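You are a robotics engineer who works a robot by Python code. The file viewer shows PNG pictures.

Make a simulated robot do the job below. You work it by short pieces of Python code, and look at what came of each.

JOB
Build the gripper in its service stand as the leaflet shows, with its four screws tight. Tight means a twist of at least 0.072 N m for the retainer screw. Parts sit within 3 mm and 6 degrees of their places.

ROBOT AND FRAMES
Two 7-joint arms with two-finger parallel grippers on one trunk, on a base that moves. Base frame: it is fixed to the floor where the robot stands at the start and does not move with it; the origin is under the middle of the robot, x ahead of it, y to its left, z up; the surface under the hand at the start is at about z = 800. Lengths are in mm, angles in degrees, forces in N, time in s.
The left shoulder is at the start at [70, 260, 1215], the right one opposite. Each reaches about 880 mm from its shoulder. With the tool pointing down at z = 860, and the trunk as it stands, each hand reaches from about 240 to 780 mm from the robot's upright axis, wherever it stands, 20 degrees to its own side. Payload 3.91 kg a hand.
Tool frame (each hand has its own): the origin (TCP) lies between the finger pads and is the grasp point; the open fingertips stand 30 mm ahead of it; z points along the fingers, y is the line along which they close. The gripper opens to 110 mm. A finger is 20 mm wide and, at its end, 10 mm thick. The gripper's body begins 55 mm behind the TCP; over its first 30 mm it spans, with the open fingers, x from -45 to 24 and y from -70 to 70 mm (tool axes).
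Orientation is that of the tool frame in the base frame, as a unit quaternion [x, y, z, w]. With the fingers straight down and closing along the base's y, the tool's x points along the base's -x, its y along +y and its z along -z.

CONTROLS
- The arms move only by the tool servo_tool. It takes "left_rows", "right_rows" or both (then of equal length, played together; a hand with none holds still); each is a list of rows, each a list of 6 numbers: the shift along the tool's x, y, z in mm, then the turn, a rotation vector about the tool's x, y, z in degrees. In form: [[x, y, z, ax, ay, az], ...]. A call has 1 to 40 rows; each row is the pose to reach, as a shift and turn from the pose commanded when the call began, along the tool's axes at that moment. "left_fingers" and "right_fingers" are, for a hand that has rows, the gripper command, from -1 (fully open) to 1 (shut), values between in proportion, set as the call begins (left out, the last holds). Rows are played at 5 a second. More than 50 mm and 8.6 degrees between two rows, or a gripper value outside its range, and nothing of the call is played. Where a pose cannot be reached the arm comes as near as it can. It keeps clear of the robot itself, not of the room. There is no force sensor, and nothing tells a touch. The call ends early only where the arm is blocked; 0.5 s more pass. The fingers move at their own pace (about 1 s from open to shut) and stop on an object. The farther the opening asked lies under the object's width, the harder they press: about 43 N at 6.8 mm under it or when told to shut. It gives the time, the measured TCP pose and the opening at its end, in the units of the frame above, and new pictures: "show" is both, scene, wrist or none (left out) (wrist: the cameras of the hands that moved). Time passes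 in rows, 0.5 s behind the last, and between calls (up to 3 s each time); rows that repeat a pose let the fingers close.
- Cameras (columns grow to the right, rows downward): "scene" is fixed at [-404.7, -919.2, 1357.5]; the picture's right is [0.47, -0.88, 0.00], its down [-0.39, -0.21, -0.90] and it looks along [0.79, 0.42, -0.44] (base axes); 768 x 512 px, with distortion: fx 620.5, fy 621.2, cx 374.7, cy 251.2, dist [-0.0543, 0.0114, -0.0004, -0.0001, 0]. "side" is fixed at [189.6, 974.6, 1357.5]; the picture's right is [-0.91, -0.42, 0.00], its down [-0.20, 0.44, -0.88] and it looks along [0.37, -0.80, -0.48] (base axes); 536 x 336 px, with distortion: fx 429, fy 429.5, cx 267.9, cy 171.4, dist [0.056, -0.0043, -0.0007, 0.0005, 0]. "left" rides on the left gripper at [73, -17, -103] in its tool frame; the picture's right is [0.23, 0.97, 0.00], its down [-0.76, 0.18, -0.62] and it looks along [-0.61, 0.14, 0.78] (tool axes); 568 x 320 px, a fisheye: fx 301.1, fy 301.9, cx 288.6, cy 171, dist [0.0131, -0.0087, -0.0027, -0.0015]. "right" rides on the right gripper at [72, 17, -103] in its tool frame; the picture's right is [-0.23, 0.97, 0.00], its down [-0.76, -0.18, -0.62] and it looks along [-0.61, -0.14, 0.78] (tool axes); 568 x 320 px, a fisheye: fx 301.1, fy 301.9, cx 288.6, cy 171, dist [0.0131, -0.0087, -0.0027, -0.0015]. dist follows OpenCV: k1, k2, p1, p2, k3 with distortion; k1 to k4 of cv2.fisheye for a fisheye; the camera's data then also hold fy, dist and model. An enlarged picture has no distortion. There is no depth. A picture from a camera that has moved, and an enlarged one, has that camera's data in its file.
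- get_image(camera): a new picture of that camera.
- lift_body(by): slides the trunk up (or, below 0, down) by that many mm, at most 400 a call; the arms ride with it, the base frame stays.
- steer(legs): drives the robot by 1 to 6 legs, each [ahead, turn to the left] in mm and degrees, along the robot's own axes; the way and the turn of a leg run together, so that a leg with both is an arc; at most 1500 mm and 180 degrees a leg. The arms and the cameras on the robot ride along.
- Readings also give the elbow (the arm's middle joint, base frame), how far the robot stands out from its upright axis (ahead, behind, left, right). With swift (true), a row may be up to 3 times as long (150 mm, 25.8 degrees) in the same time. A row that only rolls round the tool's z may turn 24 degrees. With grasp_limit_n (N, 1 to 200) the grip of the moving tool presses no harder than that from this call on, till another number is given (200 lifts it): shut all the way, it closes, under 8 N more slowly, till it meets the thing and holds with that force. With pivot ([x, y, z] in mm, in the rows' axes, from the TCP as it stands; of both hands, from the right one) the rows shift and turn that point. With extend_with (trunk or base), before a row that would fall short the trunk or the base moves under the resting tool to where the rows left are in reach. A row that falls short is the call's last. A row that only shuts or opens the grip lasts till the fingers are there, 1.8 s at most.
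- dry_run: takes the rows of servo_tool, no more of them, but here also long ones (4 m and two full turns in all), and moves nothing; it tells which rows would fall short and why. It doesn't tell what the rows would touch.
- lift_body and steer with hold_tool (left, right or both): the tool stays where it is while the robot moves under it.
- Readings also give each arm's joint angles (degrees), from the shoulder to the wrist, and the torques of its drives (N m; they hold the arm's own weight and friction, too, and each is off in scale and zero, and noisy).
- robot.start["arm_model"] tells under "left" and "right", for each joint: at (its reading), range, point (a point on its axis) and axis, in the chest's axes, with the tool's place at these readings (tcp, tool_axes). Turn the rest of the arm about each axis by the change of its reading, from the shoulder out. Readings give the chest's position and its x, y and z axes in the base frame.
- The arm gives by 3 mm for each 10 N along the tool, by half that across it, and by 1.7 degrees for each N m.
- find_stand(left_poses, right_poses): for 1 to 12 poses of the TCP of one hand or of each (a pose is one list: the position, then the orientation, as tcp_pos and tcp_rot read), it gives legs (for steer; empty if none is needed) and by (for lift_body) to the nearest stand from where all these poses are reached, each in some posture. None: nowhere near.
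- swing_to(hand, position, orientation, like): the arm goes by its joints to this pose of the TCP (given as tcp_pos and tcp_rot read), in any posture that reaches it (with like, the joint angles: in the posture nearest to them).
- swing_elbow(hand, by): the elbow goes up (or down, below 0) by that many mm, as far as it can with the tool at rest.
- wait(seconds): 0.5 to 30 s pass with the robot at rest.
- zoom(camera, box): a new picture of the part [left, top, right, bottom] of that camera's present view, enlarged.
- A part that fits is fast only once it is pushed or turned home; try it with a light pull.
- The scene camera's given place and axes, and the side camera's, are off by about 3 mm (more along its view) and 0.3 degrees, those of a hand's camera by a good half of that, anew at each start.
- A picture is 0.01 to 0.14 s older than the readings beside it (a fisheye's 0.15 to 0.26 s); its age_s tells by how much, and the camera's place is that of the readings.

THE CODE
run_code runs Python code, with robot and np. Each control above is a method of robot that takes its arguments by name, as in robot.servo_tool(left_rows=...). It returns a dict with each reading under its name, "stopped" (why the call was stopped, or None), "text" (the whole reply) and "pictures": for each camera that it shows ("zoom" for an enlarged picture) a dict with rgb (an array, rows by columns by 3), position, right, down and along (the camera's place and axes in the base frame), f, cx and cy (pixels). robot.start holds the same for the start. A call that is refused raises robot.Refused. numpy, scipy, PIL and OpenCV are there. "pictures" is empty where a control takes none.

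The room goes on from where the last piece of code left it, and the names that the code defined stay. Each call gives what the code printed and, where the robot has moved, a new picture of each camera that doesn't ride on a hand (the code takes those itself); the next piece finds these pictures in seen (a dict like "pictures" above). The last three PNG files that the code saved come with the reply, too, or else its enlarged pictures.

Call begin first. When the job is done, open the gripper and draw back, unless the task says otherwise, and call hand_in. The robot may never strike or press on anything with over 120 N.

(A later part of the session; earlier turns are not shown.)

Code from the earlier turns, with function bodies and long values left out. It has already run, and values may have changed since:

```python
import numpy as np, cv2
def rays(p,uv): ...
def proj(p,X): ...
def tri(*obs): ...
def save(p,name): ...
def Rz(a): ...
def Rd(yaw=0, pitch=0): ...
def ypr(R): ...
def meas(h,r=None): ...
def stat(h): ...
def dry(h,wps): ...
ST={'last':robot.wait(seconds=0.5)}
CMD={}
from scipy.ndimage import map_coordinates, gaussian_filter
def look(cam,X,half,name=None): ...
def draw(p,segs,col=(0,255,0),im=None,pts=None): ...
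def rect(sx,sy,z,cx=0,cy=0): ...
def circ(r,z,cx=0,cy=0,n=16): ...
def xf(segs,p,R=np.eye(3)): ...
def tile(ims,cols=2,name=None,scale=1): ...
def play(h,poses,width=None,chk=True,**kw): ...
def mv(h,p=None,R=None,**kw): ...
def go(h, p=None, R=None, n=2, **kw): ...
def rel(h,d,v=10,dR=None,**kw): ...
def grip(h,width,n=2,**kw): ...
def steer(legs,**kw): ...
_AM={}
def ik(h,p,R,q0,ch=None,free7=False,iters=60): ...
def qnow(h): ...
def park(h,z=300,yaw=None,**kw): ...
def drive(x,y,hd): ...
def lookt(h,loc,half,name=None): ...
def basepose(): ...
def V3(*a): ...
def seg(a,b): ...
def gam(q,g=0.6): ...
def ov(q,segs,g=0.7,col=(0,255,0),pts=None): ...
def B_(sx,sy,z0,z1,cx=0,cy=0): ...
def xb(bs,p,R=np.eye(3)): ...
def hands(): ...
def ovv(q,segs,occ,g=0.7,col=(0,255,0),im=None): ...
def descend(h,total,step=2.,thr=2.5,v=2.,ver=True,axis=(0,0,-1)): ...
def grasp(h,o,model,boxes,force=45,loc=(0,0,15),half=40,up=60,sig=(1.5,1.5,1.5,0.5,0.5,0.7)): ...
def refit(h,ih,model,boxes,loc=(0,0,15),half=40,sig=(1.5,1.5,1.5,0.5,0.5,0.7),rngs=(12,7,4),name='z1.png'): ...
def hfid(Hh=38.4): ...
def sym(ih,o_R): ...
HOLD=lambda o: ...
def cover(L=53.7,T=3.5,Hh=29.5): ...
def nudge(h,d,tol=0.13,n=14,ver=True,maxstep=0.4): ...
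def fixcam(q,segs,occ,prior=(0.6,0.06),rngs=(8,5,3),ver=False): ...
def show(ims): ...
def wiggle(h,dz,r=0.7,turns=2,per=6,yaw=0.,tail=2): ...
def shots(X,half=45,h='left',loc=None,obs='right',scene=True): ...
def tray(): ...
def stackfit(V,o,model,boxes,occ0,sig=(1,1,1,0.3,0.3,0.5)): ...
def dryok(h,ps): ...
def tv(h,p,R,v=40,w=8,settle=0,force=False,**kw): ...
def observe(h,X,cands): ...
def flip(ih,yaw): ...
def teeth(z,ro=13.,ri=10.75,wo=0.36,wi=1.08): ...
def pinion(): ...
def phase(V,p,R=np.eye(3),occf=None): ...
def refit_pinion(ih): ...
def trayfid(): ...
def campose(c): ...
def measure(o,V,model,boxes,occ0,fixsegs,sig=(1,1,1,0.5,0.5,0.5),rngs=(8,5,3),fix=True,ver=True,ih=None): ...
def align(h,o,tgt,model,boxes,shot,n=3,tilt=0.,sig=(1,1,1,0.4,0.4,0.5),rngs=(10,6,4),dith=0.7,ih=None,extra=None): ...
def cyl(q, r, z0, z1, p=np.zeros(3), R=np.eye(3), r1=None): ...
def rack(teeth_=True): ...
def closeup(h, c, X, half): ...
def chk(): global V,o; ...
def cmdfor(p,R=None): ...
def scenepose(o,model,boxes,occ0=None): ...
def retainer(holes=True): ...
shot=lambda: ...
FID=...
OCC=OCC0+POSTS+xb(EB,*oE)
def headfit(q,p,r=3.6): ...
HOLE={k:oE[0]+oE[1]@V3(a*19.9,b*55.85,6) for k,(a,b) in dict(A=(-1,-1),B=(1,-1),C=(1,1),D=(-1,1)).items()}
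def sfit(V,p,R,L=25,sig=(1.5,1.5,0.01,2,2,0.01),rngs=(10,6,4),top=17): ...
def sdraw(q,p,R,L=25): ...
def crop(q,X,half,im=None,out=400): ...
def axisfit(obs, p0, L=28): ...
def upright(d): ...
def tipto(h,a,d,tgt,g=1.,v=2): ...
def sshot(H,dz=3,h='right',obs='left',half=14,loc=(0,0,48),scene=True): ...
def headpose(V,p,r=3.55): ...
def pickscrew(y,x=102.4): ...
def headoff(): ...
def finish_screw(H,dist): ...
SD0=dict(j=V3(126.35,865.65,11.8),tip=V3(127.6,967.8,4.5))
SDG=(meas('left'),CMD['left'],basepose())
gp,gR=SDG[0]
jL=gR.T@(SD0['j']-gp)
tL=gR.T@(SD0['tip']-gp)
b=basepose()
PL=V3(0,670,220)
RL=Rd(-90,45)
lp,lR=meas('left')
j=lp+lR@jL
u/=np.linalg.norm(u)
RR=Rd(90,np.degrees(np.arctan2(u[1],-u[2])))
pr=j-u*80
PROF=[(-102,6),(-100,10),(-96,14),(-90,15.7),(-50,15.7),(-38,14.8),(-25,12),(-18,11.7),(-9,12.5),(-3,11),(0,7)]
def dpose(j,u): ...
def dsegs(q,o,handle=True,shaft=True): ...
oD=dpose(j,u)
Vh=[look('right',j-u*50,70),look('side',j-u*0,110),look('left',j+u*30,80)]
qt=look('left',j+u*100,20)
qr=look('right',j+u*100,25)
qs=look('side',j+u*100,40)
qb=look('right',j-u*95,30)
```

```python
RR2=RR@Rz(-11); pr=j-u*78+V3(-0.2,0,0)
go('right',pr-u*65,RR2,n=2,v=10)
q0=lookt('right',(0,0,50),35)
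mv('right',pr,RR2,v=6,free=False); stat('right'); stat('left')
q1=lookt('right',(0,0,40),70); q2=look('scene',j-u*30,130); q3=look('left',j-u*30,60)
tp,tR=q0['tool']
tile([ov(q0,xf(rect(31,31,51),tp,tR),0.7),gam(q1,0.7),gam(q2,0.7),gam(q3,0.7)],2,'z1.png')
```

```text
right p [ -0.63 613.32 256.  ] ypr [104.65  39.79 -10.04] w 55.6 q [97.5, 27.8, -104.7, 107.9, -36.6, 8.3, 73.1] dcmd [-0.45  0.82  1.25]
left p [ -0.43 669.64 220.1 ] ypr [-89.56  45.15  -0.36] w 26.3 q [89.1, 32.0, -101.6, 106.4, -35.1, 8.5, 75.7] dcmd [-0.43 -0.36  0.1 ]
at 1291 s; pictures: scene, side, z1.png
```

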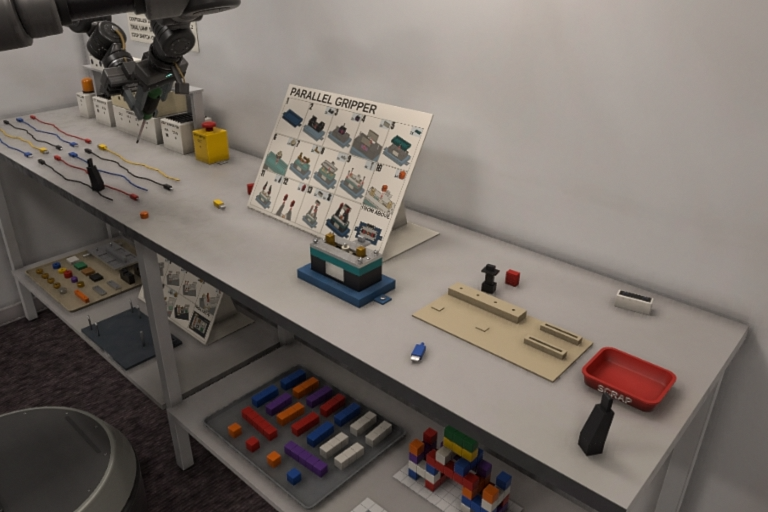

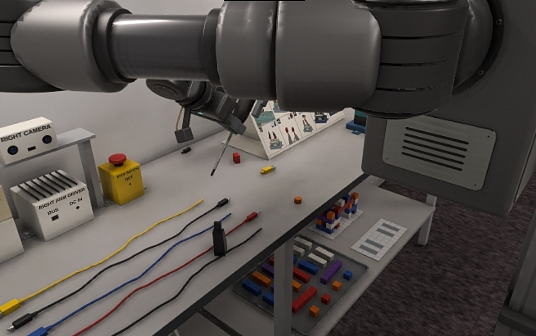

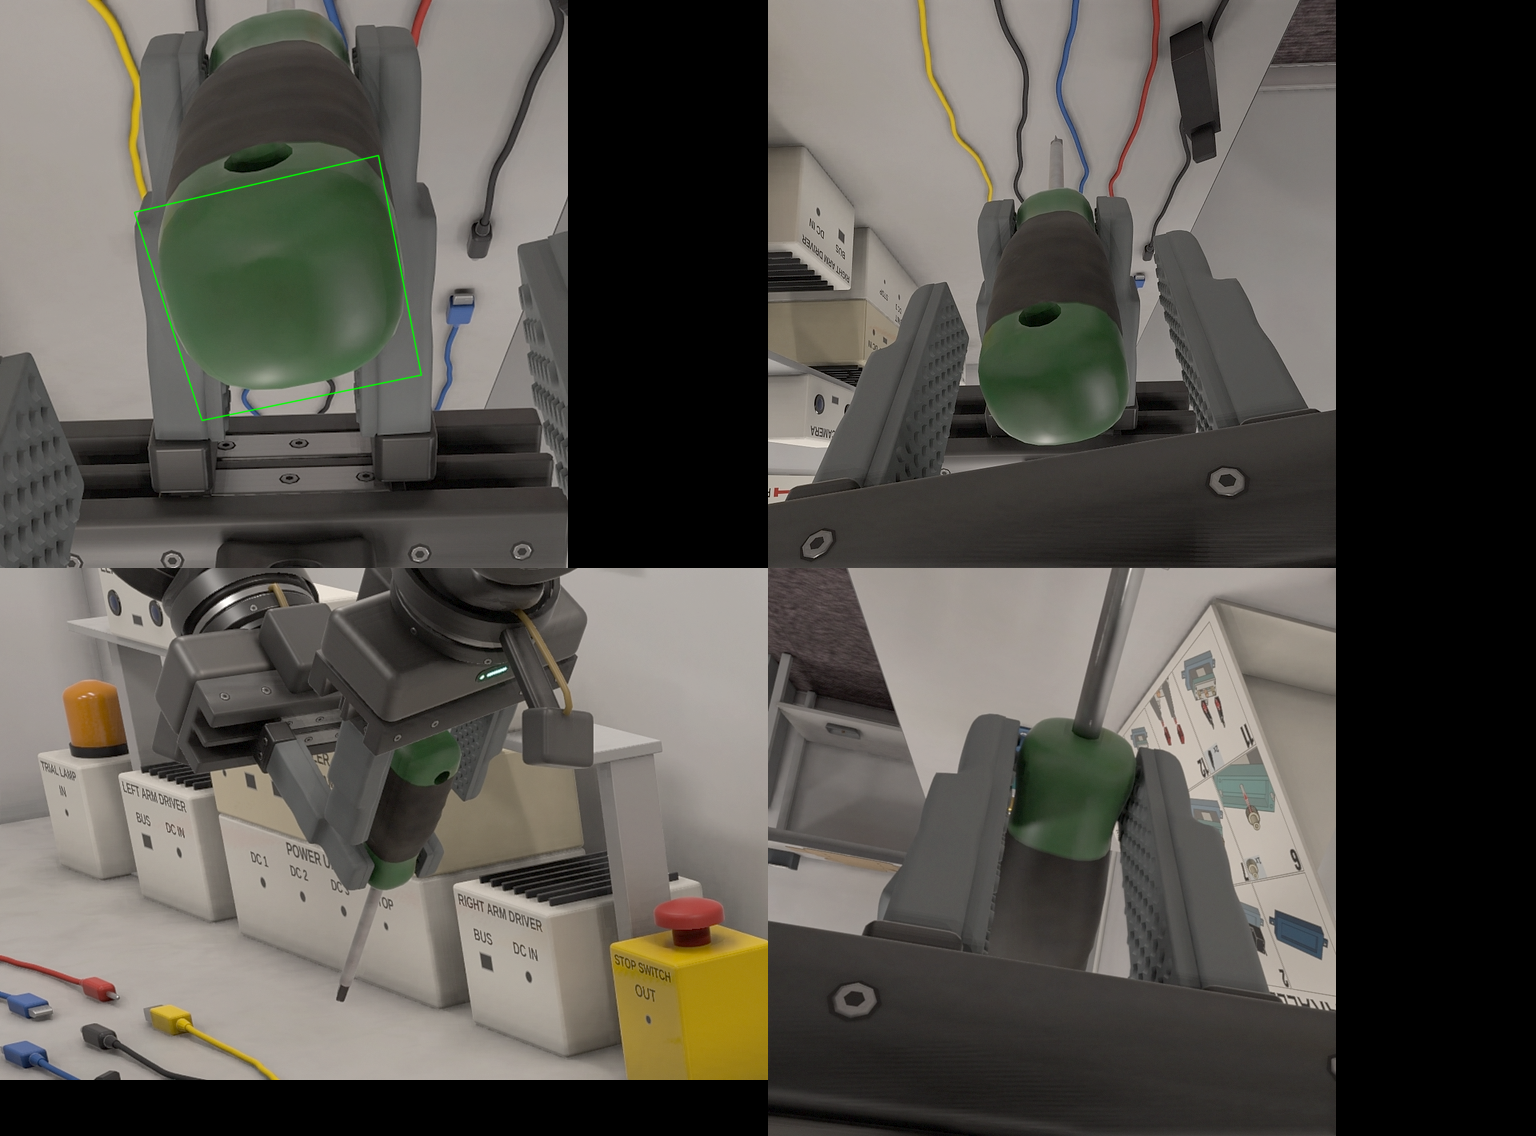

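```python
rel('right',RR2@V3(1.5,0,0),v=1)
print(grip('right',0,8,grasp_limit_n=45)); stat('right'); stat('left')
HAND=dict(L=CMD['left'],R=CMD['right'],Lm=meas('left'),Rm=meas('right'),base=basepose())
q1=lookt('right',(0,0,40),70)
if 28<ST['last']['right_width']<35:
    grip('left',50,5); print(grip('right',0,3))
    rel('left',-RL[:,2]*60,v=8)
q2=lookt('right',(0,0,40),70); q3=look('scene',j-u*30,130); q4=look('left',j-u*0,100)
tile([gam(q1,0.7),gam(q2,0.7),gam(q3,0.7),gam(q4,0.7)],2,'z1.png')
```

```text
31.2
right p [  0.85 611.23 255.  ] ypr [104.52  39.85  -9.9 ] w 31.2 q [97.4, 28.0, -104.7, 107.9, -36.7, 8.3, 73.0] dcmd [ 0.75 -0.16  1.22]
left p [ -0.28 669.47 220.1 ] ypr [-89.73  45.23  -0.37] w 26.3 q [89.1, 32.0, -101.6, 106.3, -35.1, 8.7, 75.6] dcmd [-0.28 -0.53  0.1 ]
31.2
at 1299 s; pictures: scene, side, z1.png
```

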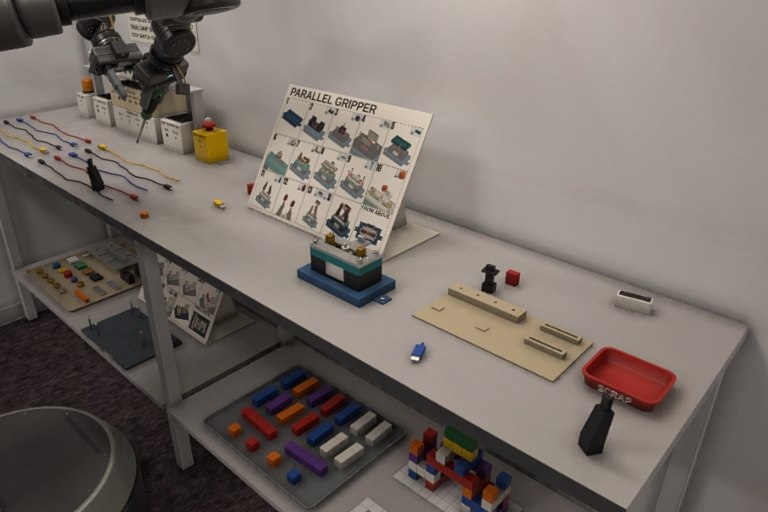

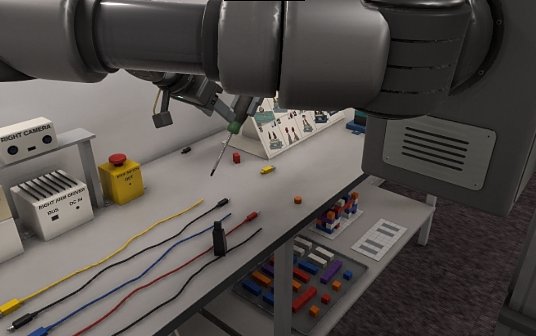

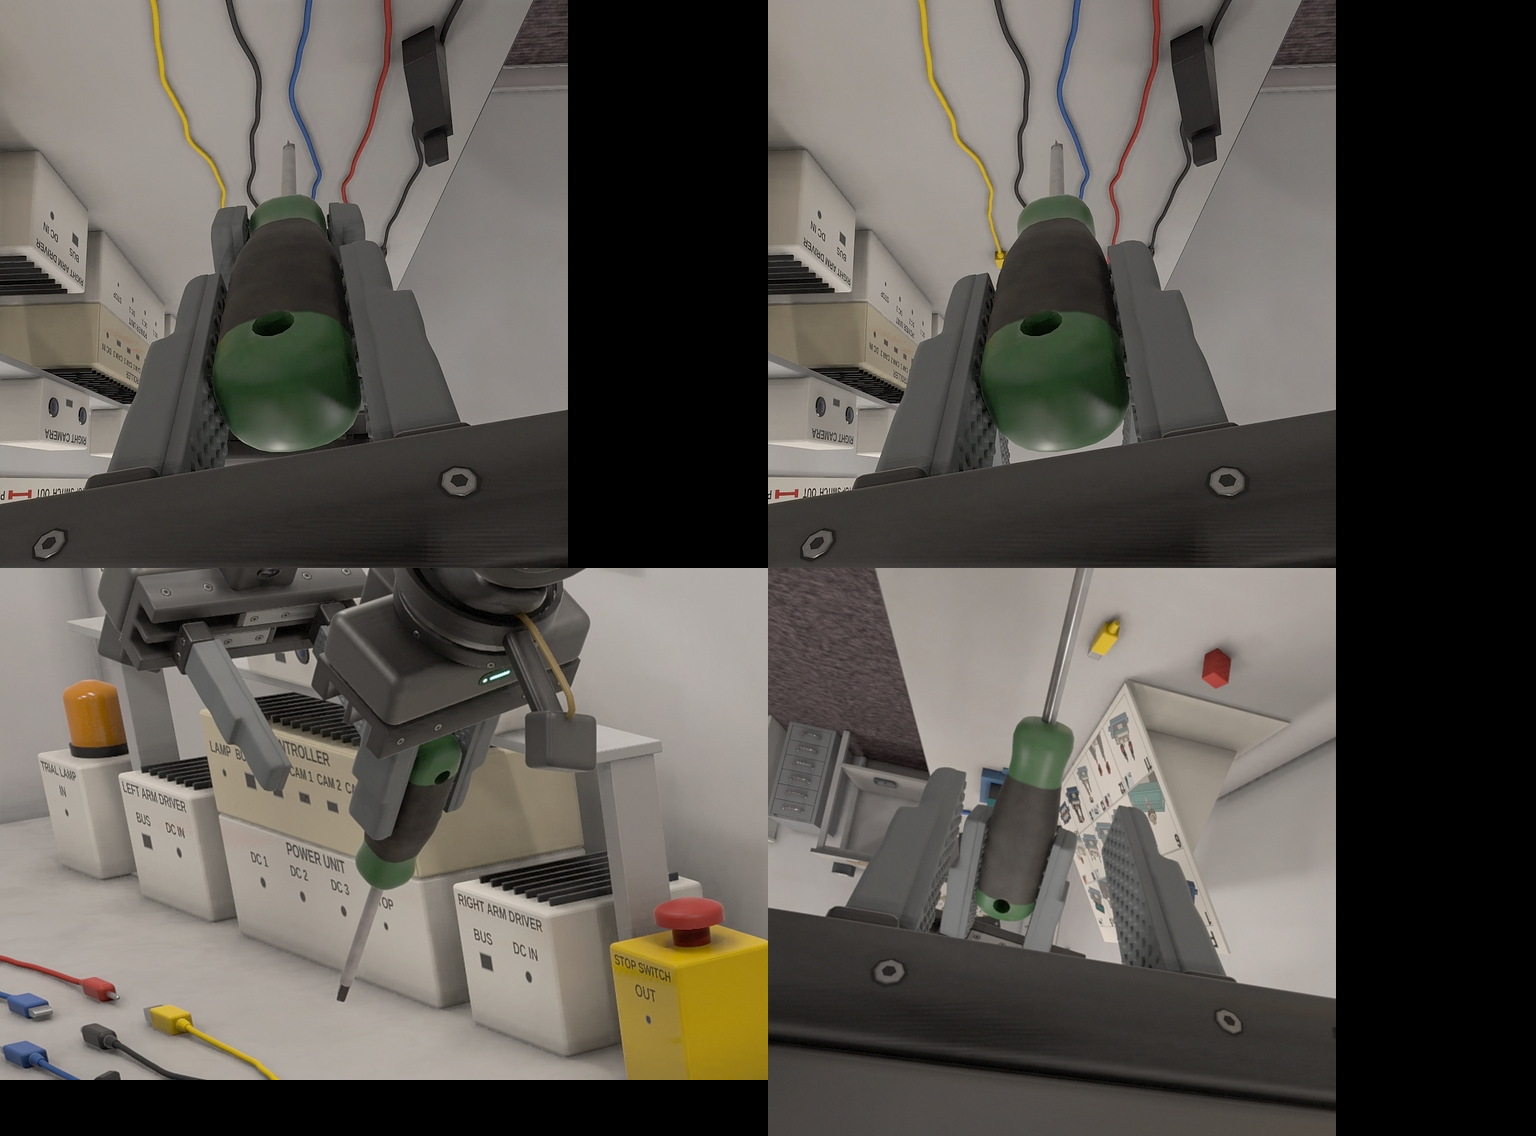

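```python
rel('left',V3(0,90,40),v=20,width=110)
park('left',z=280)
b=basepose(); tv('right',V3(b[0]+430,b[1]-250,360),Rd(90))
drive(-510,0,0); stat('right')
q=lookt('right',(0,0,180),20); save(gam(q,0.7),'z1.png')
```

```text
base [-503.08  631.85   88.32]
base [-504.96  629.59   89.32]
base [-510.88   11.01   89.22]
base [-516.97    7.44   -0.78]
right p [ -88.43 -255.32  360.3 ] ypr [88.72  0.09 -0.07] w 31.2 q [131.1, 37.4, -115.4, 126.2, -71.9, 26.3, 86.1] dcmd [0. 0. 0.]
at 1320 s; pictures: scene, side, z1.png
```

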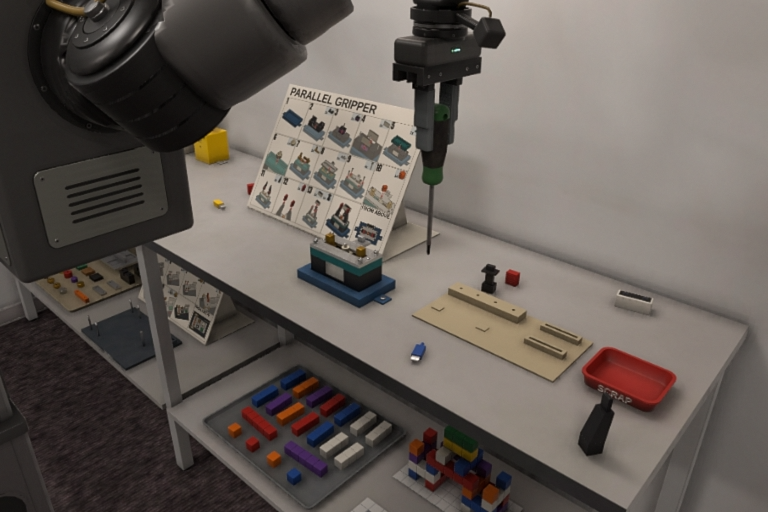

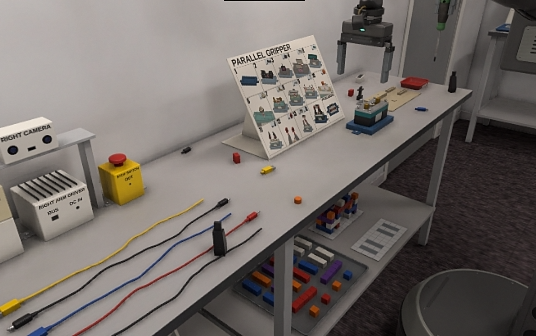

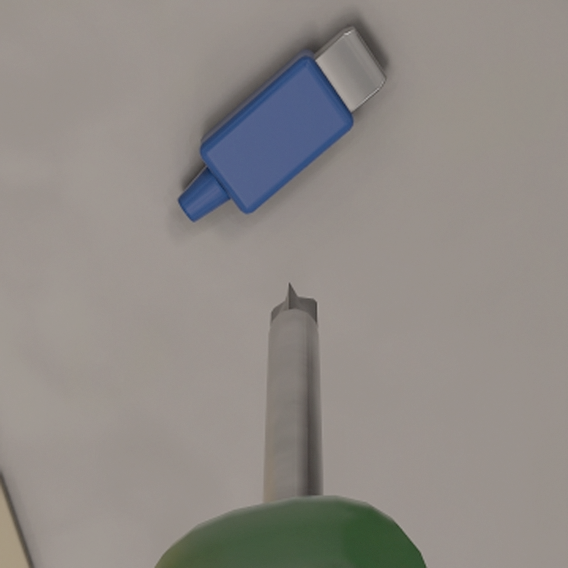

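```python
H=HOLE['A']
for yw in (320,230,140,50,0):
    q,e,m=ik('right',H+[0,0,190],Rd(yw),qnow('right')); print(yw,round(e,1),round(m),q.round())
tv('right',H+[0,0,260],Rd(90)); go('right',H+[0,0,8+25+182],Rd(90),n=2,v=15)
observe('left',H+[0,0,12],[(-60,42,250,24),(-60,38,260,24),(-50,38,260,24)])
V=[lookt('right',(0,0,190),45),look('left',H+[0,0,18],40),look('scene',H+[0,0,18],55)]
occ=hands()+OCC; Vf=[fixcam(q,FID,occ,rngs=(20,10,4,3),ver=True) for q in V]
show([ovv(q,FID,occ) for q in Vf])
```

```text
320 0.0 26 [ 116.    4. -119.  101.  -58.   21. -135.]
230 0.0 26 [ 116.    4. -119.  101.  -58.   21.  -45.]
140 0.0 26 [ 116.    4. -119.  101.  -58.   21.   45.]
50 0.0 26 [ 116.    4. -119.  101.  -58.   21.  135.]
0 0.0 26 [ 116.    4. -119.  101.  -58.   21. -175.]
observer (-60, 42, 250, 24) [-72.16  35.72 154.58]
fixcam right [ 0.45  0.63 -0.93  0.04 -0.01  0.03] 0.66 80
fixcam left [-0.91  0.09 -0.96  0.07  0.02 -0.05] 0.75 70
fixcam scene [ 0.44  0.49 -0.23 -0.04 -0.05  0.04] 0.52 75
at 1328 s; pictures: scene, side, z1.png, z2.png
```

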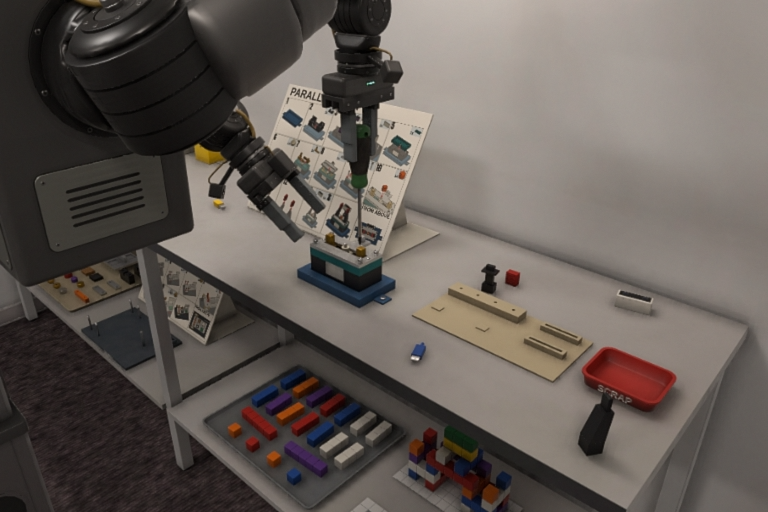

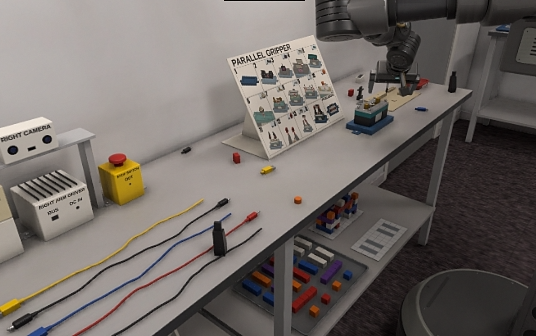

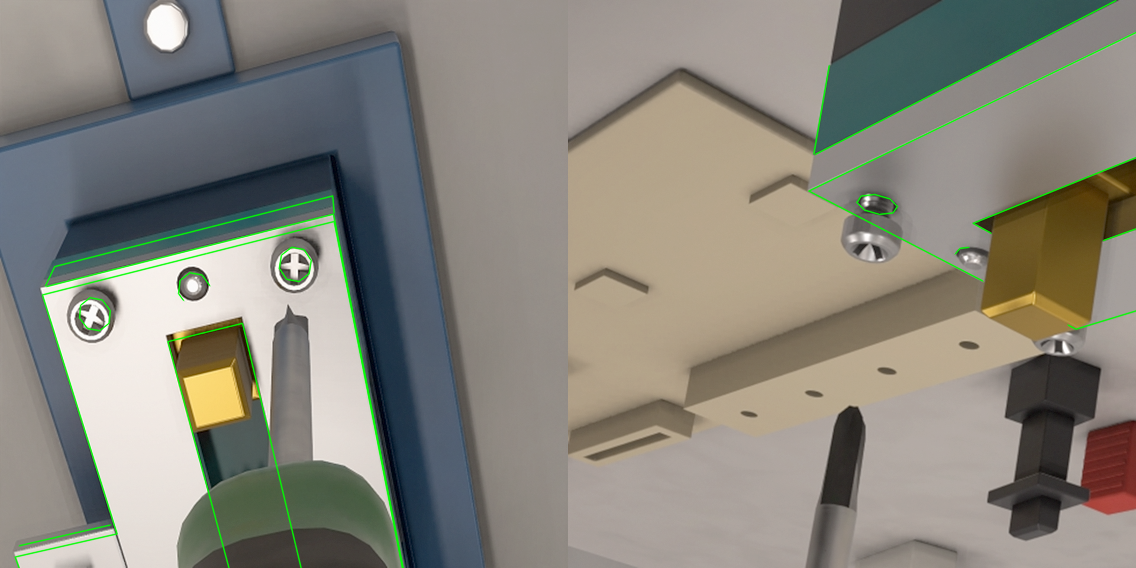

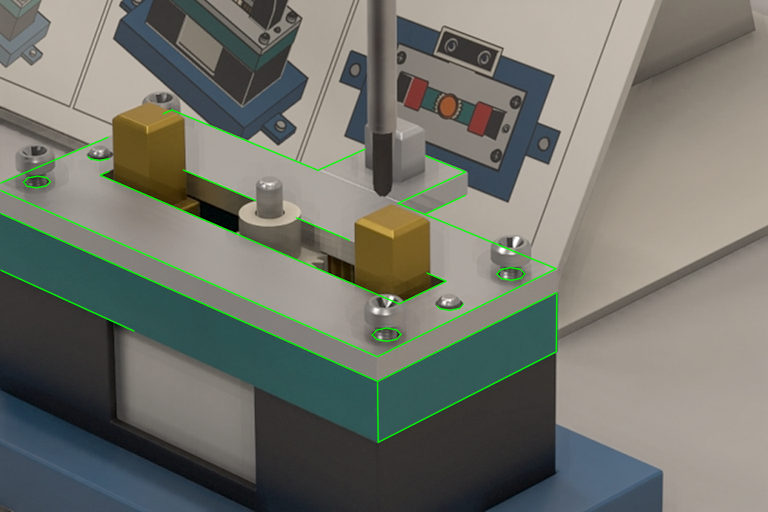

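```python
FIDH=FID
FID=[s for s in FIDH if min(np.linalg.norm((s[0]+s[1])[:2]/2-h_[:2]) for h_ in HOLE.values())>4.5]; print(len(FIDH),len(FID))
OCC9=OCC; OCC=OCC9+[b for h_ in HOLE.values() for b in xb([B_(10,10,0,8.5)],h_)]
def dboxes(): return xb([B_(34,34,-25,80),B_(8,8,80,183)],*meas('right'))
Vf=[fixcam(q,FID,hands()+OCC+dboxes(),rngs=(20,10,4,3),ver=True) for q in V]
T=tri((Vf[1],(285,407)),(Vf[2],(383.3,196))); print(T)
T2=tri((Vf[1],(270.5,505)),(Vf[2],(382.5,131))); print(T2)
cp=campose(Vf[0]); print('tool',cp[0],ypr(cp[1]),CMD['right'][0]); tipT=cp[1].T@(T[0]-cp[0]); print('tip in tool',tipT, cp[1].T@(T2[0]-cp[0]))
qz=lookt('right',(0,0,195),18)
c1=crop(Vf[0],H+[0,0,16],14,out=600)
print(tri((Vf[0],(294,268)),(Vf[1],(303,250)),(Vf[2],(384,301))))
tile([ov(c1,xf(circ(3,-4)+circ(3,-15),T[0],np.diag([1,-1,-1.])),0.8,pts=[T[0]]),gam(qz,0.8)],2,'z1.png')
```

```text
76 44
fixcam right [ 0.47  0.71 -0.71  0.03 -0.    0.02] 0.54 28
fixcam left [-0.99  0.31 -0.9   0.06  0.04 -0.04] 0.44 46
fixcam scene [ 0.34  0.29 -0.09 -0.06 -0.06  0.06] 0.39 50
(array([-18.31, -54.6 , 101.74]), [0.06, 0.06])
(array([-18.16, -54.34, 116.9 ]), [0.12, 0.12])
tool [-18.65 -56.77 284.45] [90.16 -0.23 -0.28] [-19.18 -56.05 284.26]
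tip in tool [ -2.92   0.55 182.7 ] [ -3.11   0.33 167.54]
(array([-19.18, -56.19,  76.88]), [0.9, 0.5, 0.73])
at 1328 s; pictures: z1.png
```

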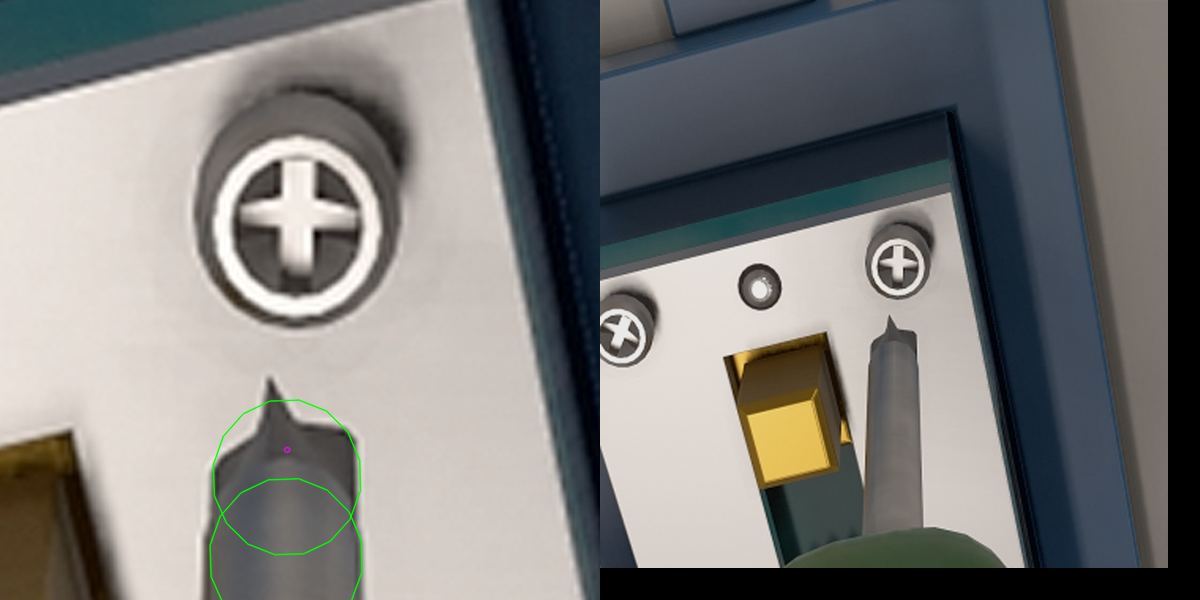

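```python
d_=rays(c1,(284,451))[0]; o_=cp[1].T@(c1['position']-cp[0]); d_=cp[1].T@d_; bT=o_+d_*(180.7-o_[2])/d_[2]; print('blade centre in tool',bT)
tipT=V3(bT[0],bT[1],182.7); axT=V3(0,0,1)
def dtool(tip,yaw): R=Rd(yaw); return np.asarray(tip,float)-R@tipT,R
def dshot(H,zc=9,half=12,scene=True,name='z1.png',mark=True):
    V=[lookt('right',(0,0,190),45),look('left',H+[0,0,8],28)]+([look('scene',H+[0,0,10],55)] if scene else [])
    occ=hands()+OCC+dboxes(); Vf=[fixcam(q,FID,occ,rngs=(20,10,4,3)) for q in V]
    cp=campose(Vf[0]); t=cp[0]+cp[1]@tipT; C=[crop(q,H+[0,0,zc],half,out=500) for q in Vf]
    ims=[ov(c,[seg(H+[0,0,0],H+[0,0,20])] if mark else [],0.8,(255,0,255)) for c in C]
    if mark: ims=[draw(c,[seg(t,t+[0,0,3])],(0,255,0),im) for c,im in zip(C,ims)]
    im=tile(ims,3,name); tc=CMD['right'][0]+CMD['right'][1]@tipT
    print('tip-H',t-H,'tip-cmd',t-tc,'yaw %.1f'%ypr(cp[1])[0]); return t,C,im
tv('right',*dtool(H+[0,0,30],220)); tv('right',*dtool(H+[0,0,25],349)); go('right',*dtool(H+[0,0,16],349),n=2,v=4); stat('right')
t,C,im=dshot(H,12)
```

```text
blade centre in tool [ -2.43   0.54 180.7 ]
right p [-20.01 -57.65 267.8 ] ypr [-10.61   0.03  -0.11] w 31.2 q [125.2, -0.5, -132.4, 103.7, -41.8, 25.4, -158.6] dcmd [ 1.66 -1.53 -0.16]
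tip-H [ 1.64 -0.54 15.14] tip-cmd [ 1.64 -0.54 -0.86] yaw -10.7
at 1338 s; pictures: scene, side, z1.png
```

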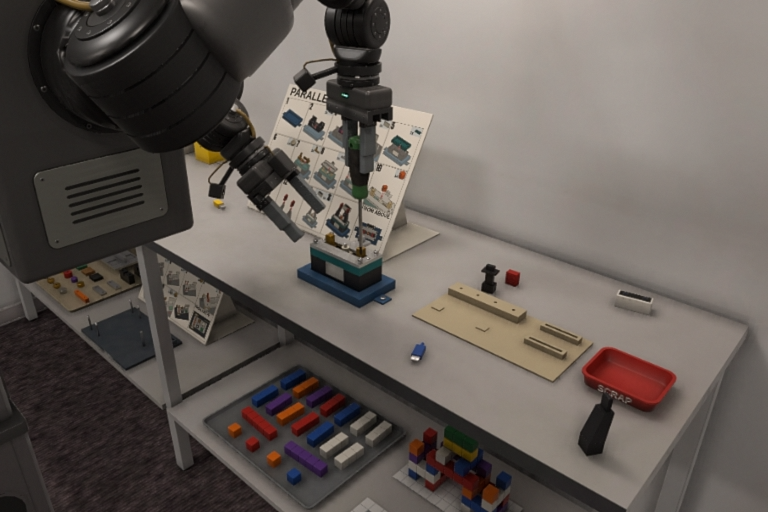

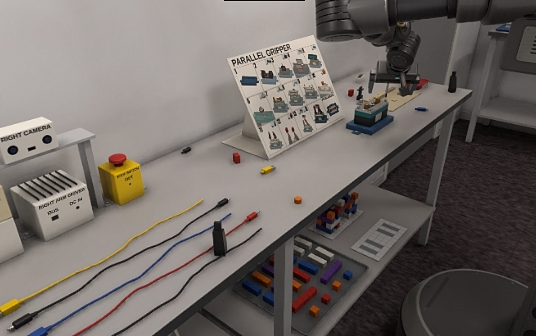

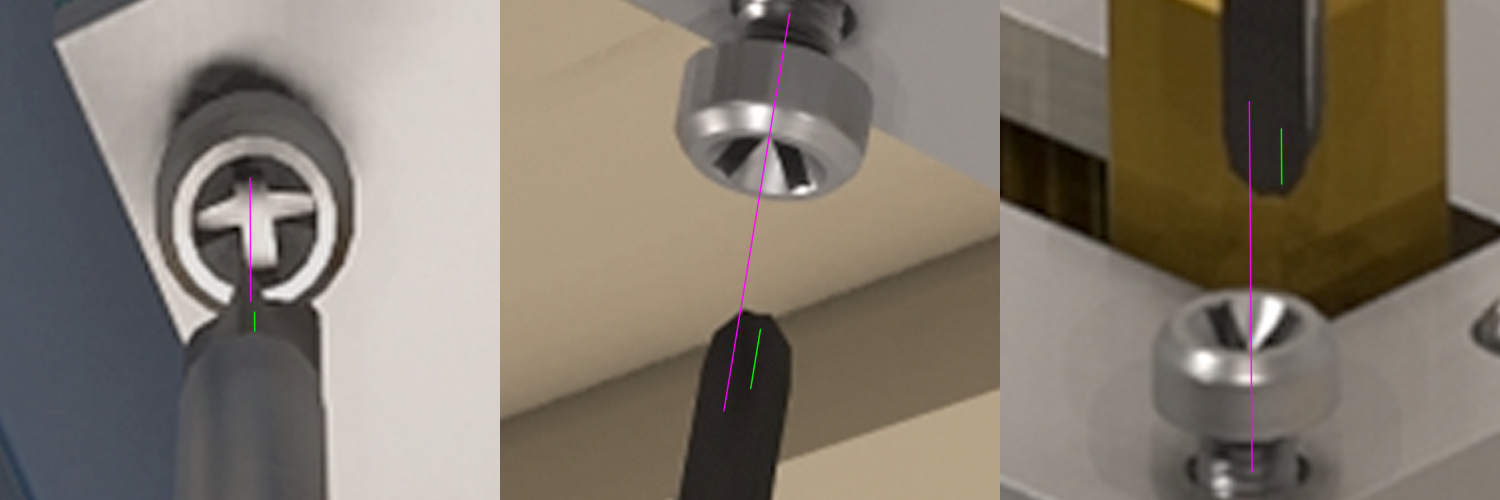

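```python
tipT=V3(-2.15,0.54,183.0)
rel('right',(-1.1,0.45,-5),v=2); t,C,im0=dshot(H,9)
e=H-t; rel('right',(e[0]*0.6,e[1]*0.6,-2),v=1)
dn=descend('right',6,step=1.5,thr=2.5,v=1); t,C,im1=dshot(H,9,mark=False); tile([im0,im1],1,'z1.png')
def tq(h='right'): return np.array(ST['last'][[k for k in ST['last'] if k.startswith(h) and 'torq' in k][0]])
print(tq())
```

```text
tip-H [-0.45  0.58  9.05] tip-cmd [ 0.92  0.08 -1.65] yaw -10.7
descend [(1.5, -0.2, -0.4, 0.8), (3.0, -0.5, -1.5, -0.4), (4.5, -0.5, -1.0, 1.1), (6.0, -0.9, -1.2, 2.5)] tilt [ 0.24 -0.34  0.16]
tip-H [0.05 0.17 4.77] tip-cmd [1.15 0.02 2.07] yaw -10.7
[18.12  4.17  2.66 -2.29 -0.29  0.23 -0.35]
at 1344 s; pictures: scene, side, z1.png
```

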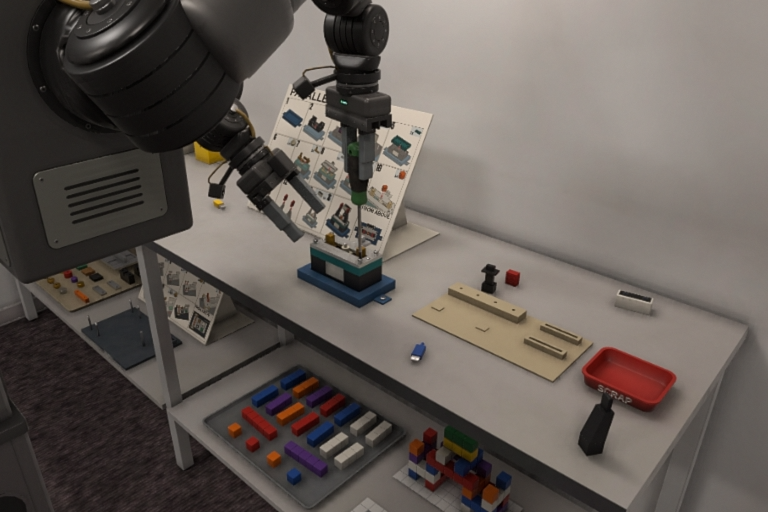

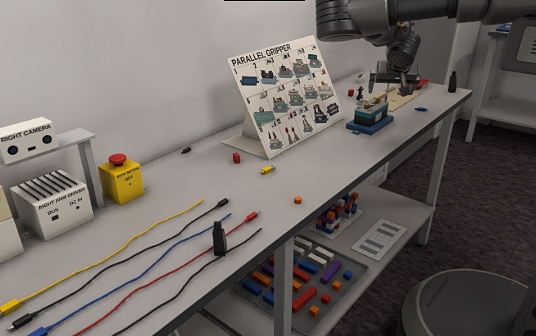

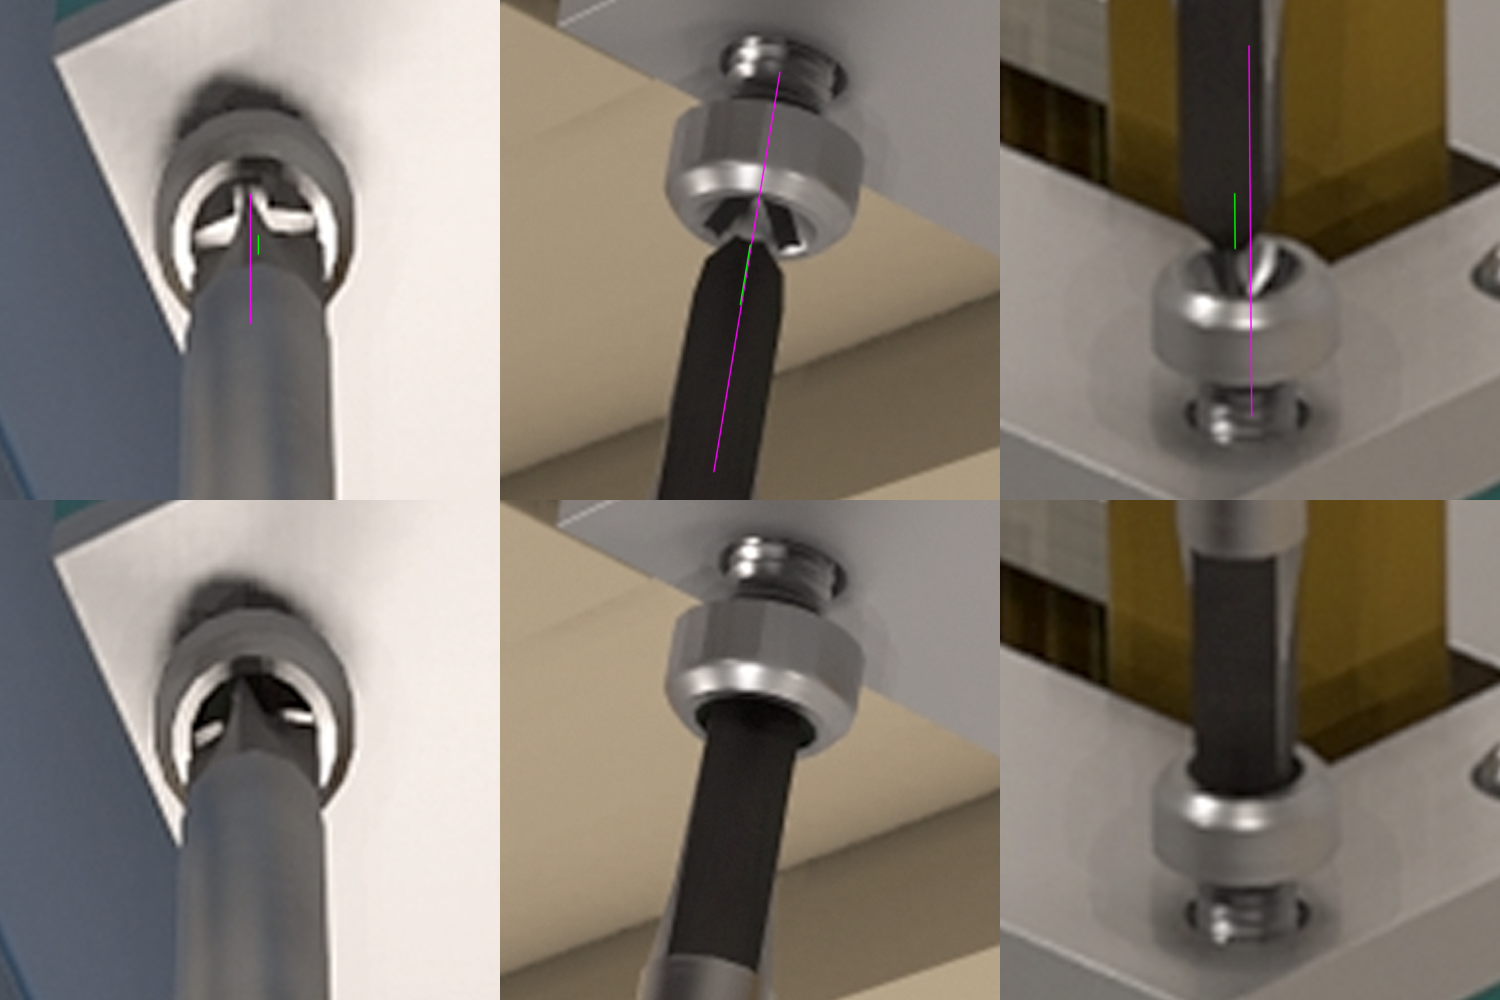

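```python
YW={'right':349.}
def ctip(): return CMD['right'][0]+CMD['right'][1]@tipT
def turn(dy,dz=0,step=7.5,dxy=(0,0),hold=1):
    t0=ctip(); n=max(1,int(np.ceil(abs(dy)/step))); y0=YW['right']
    ps=[dtool(t0+V3(dxy[0],dxy[1],dz)*i/n,y0+dy*i/n) for i in range(1,n+1)]
    play('right',ps+[ps[-1]]*hold,chk=False); YW['right']=y0+dy
def headz(c,H,zs=np.arange(-1,5.01,0.05),show=False):
    # height of the head's underside above the plate, from the near arcs of the head's edges
    d=c['position']-H; a0=np.arctan2(d[1],d[0]); a=a0+np.radians(np.linspace(-65,65,40)); g=gaussian_filter(c['rgb'].astype(np.float32).mean(2),1.2); sc=[]
    def ring(r,z): return proj(c,H+np.c_[r*np.cos(a),r*np.sin(a),np.full(len(a),z)])
    def val(u): return map_coordinates(g,[u[:,1],u[:,0]],order=1)
    for z in zs: sc.append([np.abs(val(ring(4.5,z+0.2))-val(ring(4.5,z-0.2))).mean(),np.abs(val(ring(4.5,z+3.1+0.2))-val(ring(4.5,z+3.1-0.2))).mean()])
    sc=np.array(sc); s=sc.sum(1); k=s.argmax()
    if show: print(zs[sc[:,0].argmax()],zs[sc[:,1].argmax()],sc[k])
    return round(float(zs[k]),2)
print(headz(C[1],H,show=True),headz(C[2],H,show=True))
turn(-90,-0.2); print(tq()); t,C,im=dshot(H,6,mark=False); print(headz(C[1],H,show=True),headz(C[2],H,show=True))
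```

```text
3.7500000000000044 5.000000000000005 [33.36 51.18]
4.000000000000004 4.000000000000004 [21.34 33.8 ]
3.75 4.0
[17.61  3.07  4.5  -1.98  0.29  0.23 -0.31]
tip-H [-0.14 -0.    3.93] tip-cmd [ 0.96 -0.15  1.43] yaw -100.7
3.5500000000000043 4.9500000000000055 [28.53 49.79]
3.8000000000000043 3.8000000000000043 [17.91 36.77]
3.6 3.8
at 1348 s; pictures: scene, side, z1.png
```

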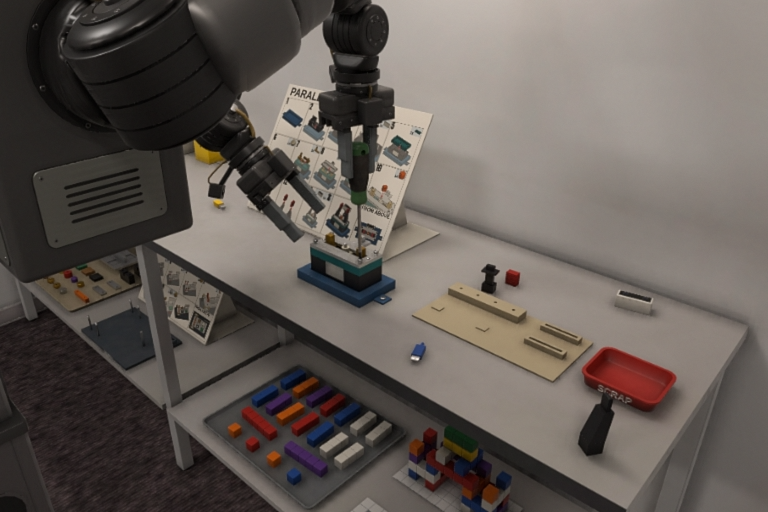

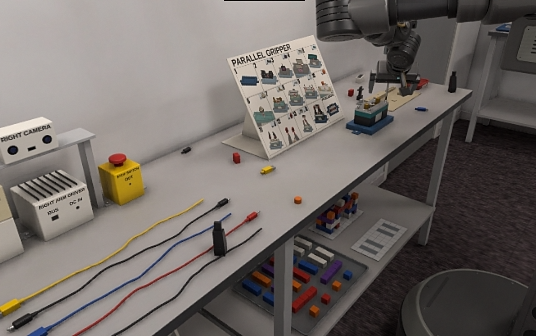

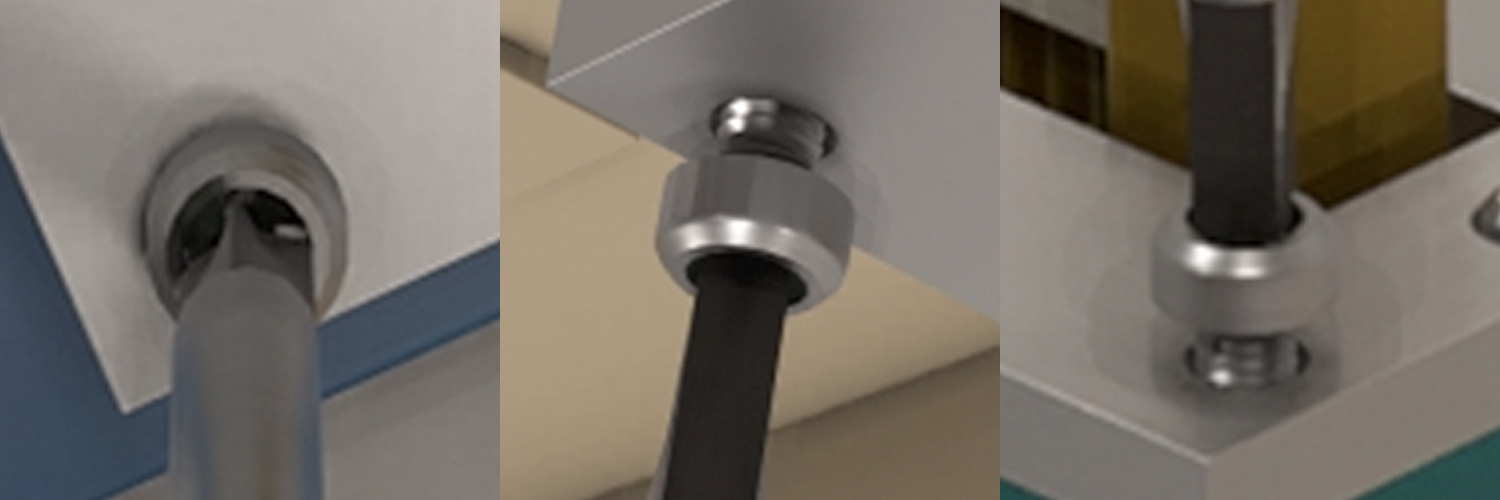

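```python
LOG=[]
def gapnow(C,H): 
    a=headz(C[1],H); b=headz(C[2],H) if len(C)>2 else a
    return a,b
def reseat(H,gap,back=270,press=3.2,ver=True):
    turn(2,0); t0=ctip(); mv('right',CMD['right'][0]+[0,0,11],v=4,free=False); turn(back-2,0,step=8)
    # tip is ~4.5 mm above the head's top
    rel('right',(0,0,-2),v=2); t,C,im0=dshot(H,gap+5,scene=False,name=None); e=H-t
    if np.hypot(*e[:2])>0.9:
        rel('right',(e[0]*0.7,e[1]*0.7,0),v=1); t,C,im0=dshot(H,gap+5,scene=False,name=None); e=H-t
    dz=(t[2]-H[2])-(gap+1.0)
    rel('right',(e[0]*0.5,e[1]*0.5,-dz),v=1.5); rel('right',(0,0,-press),v=1.2)
    t,C,im1=dshot(H,gap+3,mark=False,name=None); return t,C,im0,im1
turn(-180,-0.4); LOG.append((YW['right'],tq()[6])); t,C,imA=dshot(H,6,mark=False,name=None); g=gapnow(C,H); print(g,tq())
t,C,im0,im1=reseat(H,g[0]); tile([imA,im0,im1],1,'z1.png',0.8); print(tq())
```

```text
tip-H [-0.04 -1.05  4.65] tip-cmd [ 1.06 -1.2   2.55] yaw 79.3
(3.15, 3.35) [18.83  2.06  4.25 -1.27 -0.23  0.28 -0.34]
tip-H [-1.65 -0.03 10.06] tip-cmd [-0.55 -0.18 -1.04] yaw -11.1
tip-H [ 0.61 -0.72  9.57] tip-cmd [ 0.56 -0.89 -1.53] yaw -11.0
tip-H [0.18 0.47 4.34] tip-cmd [ 0.43 -0.06  1.86] yaw -11.0
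[18.49  3.91  3.24 -2.78  0.02 -0.12 -0.36]
at 1368 s; pictures: scene, side, z1.png
```

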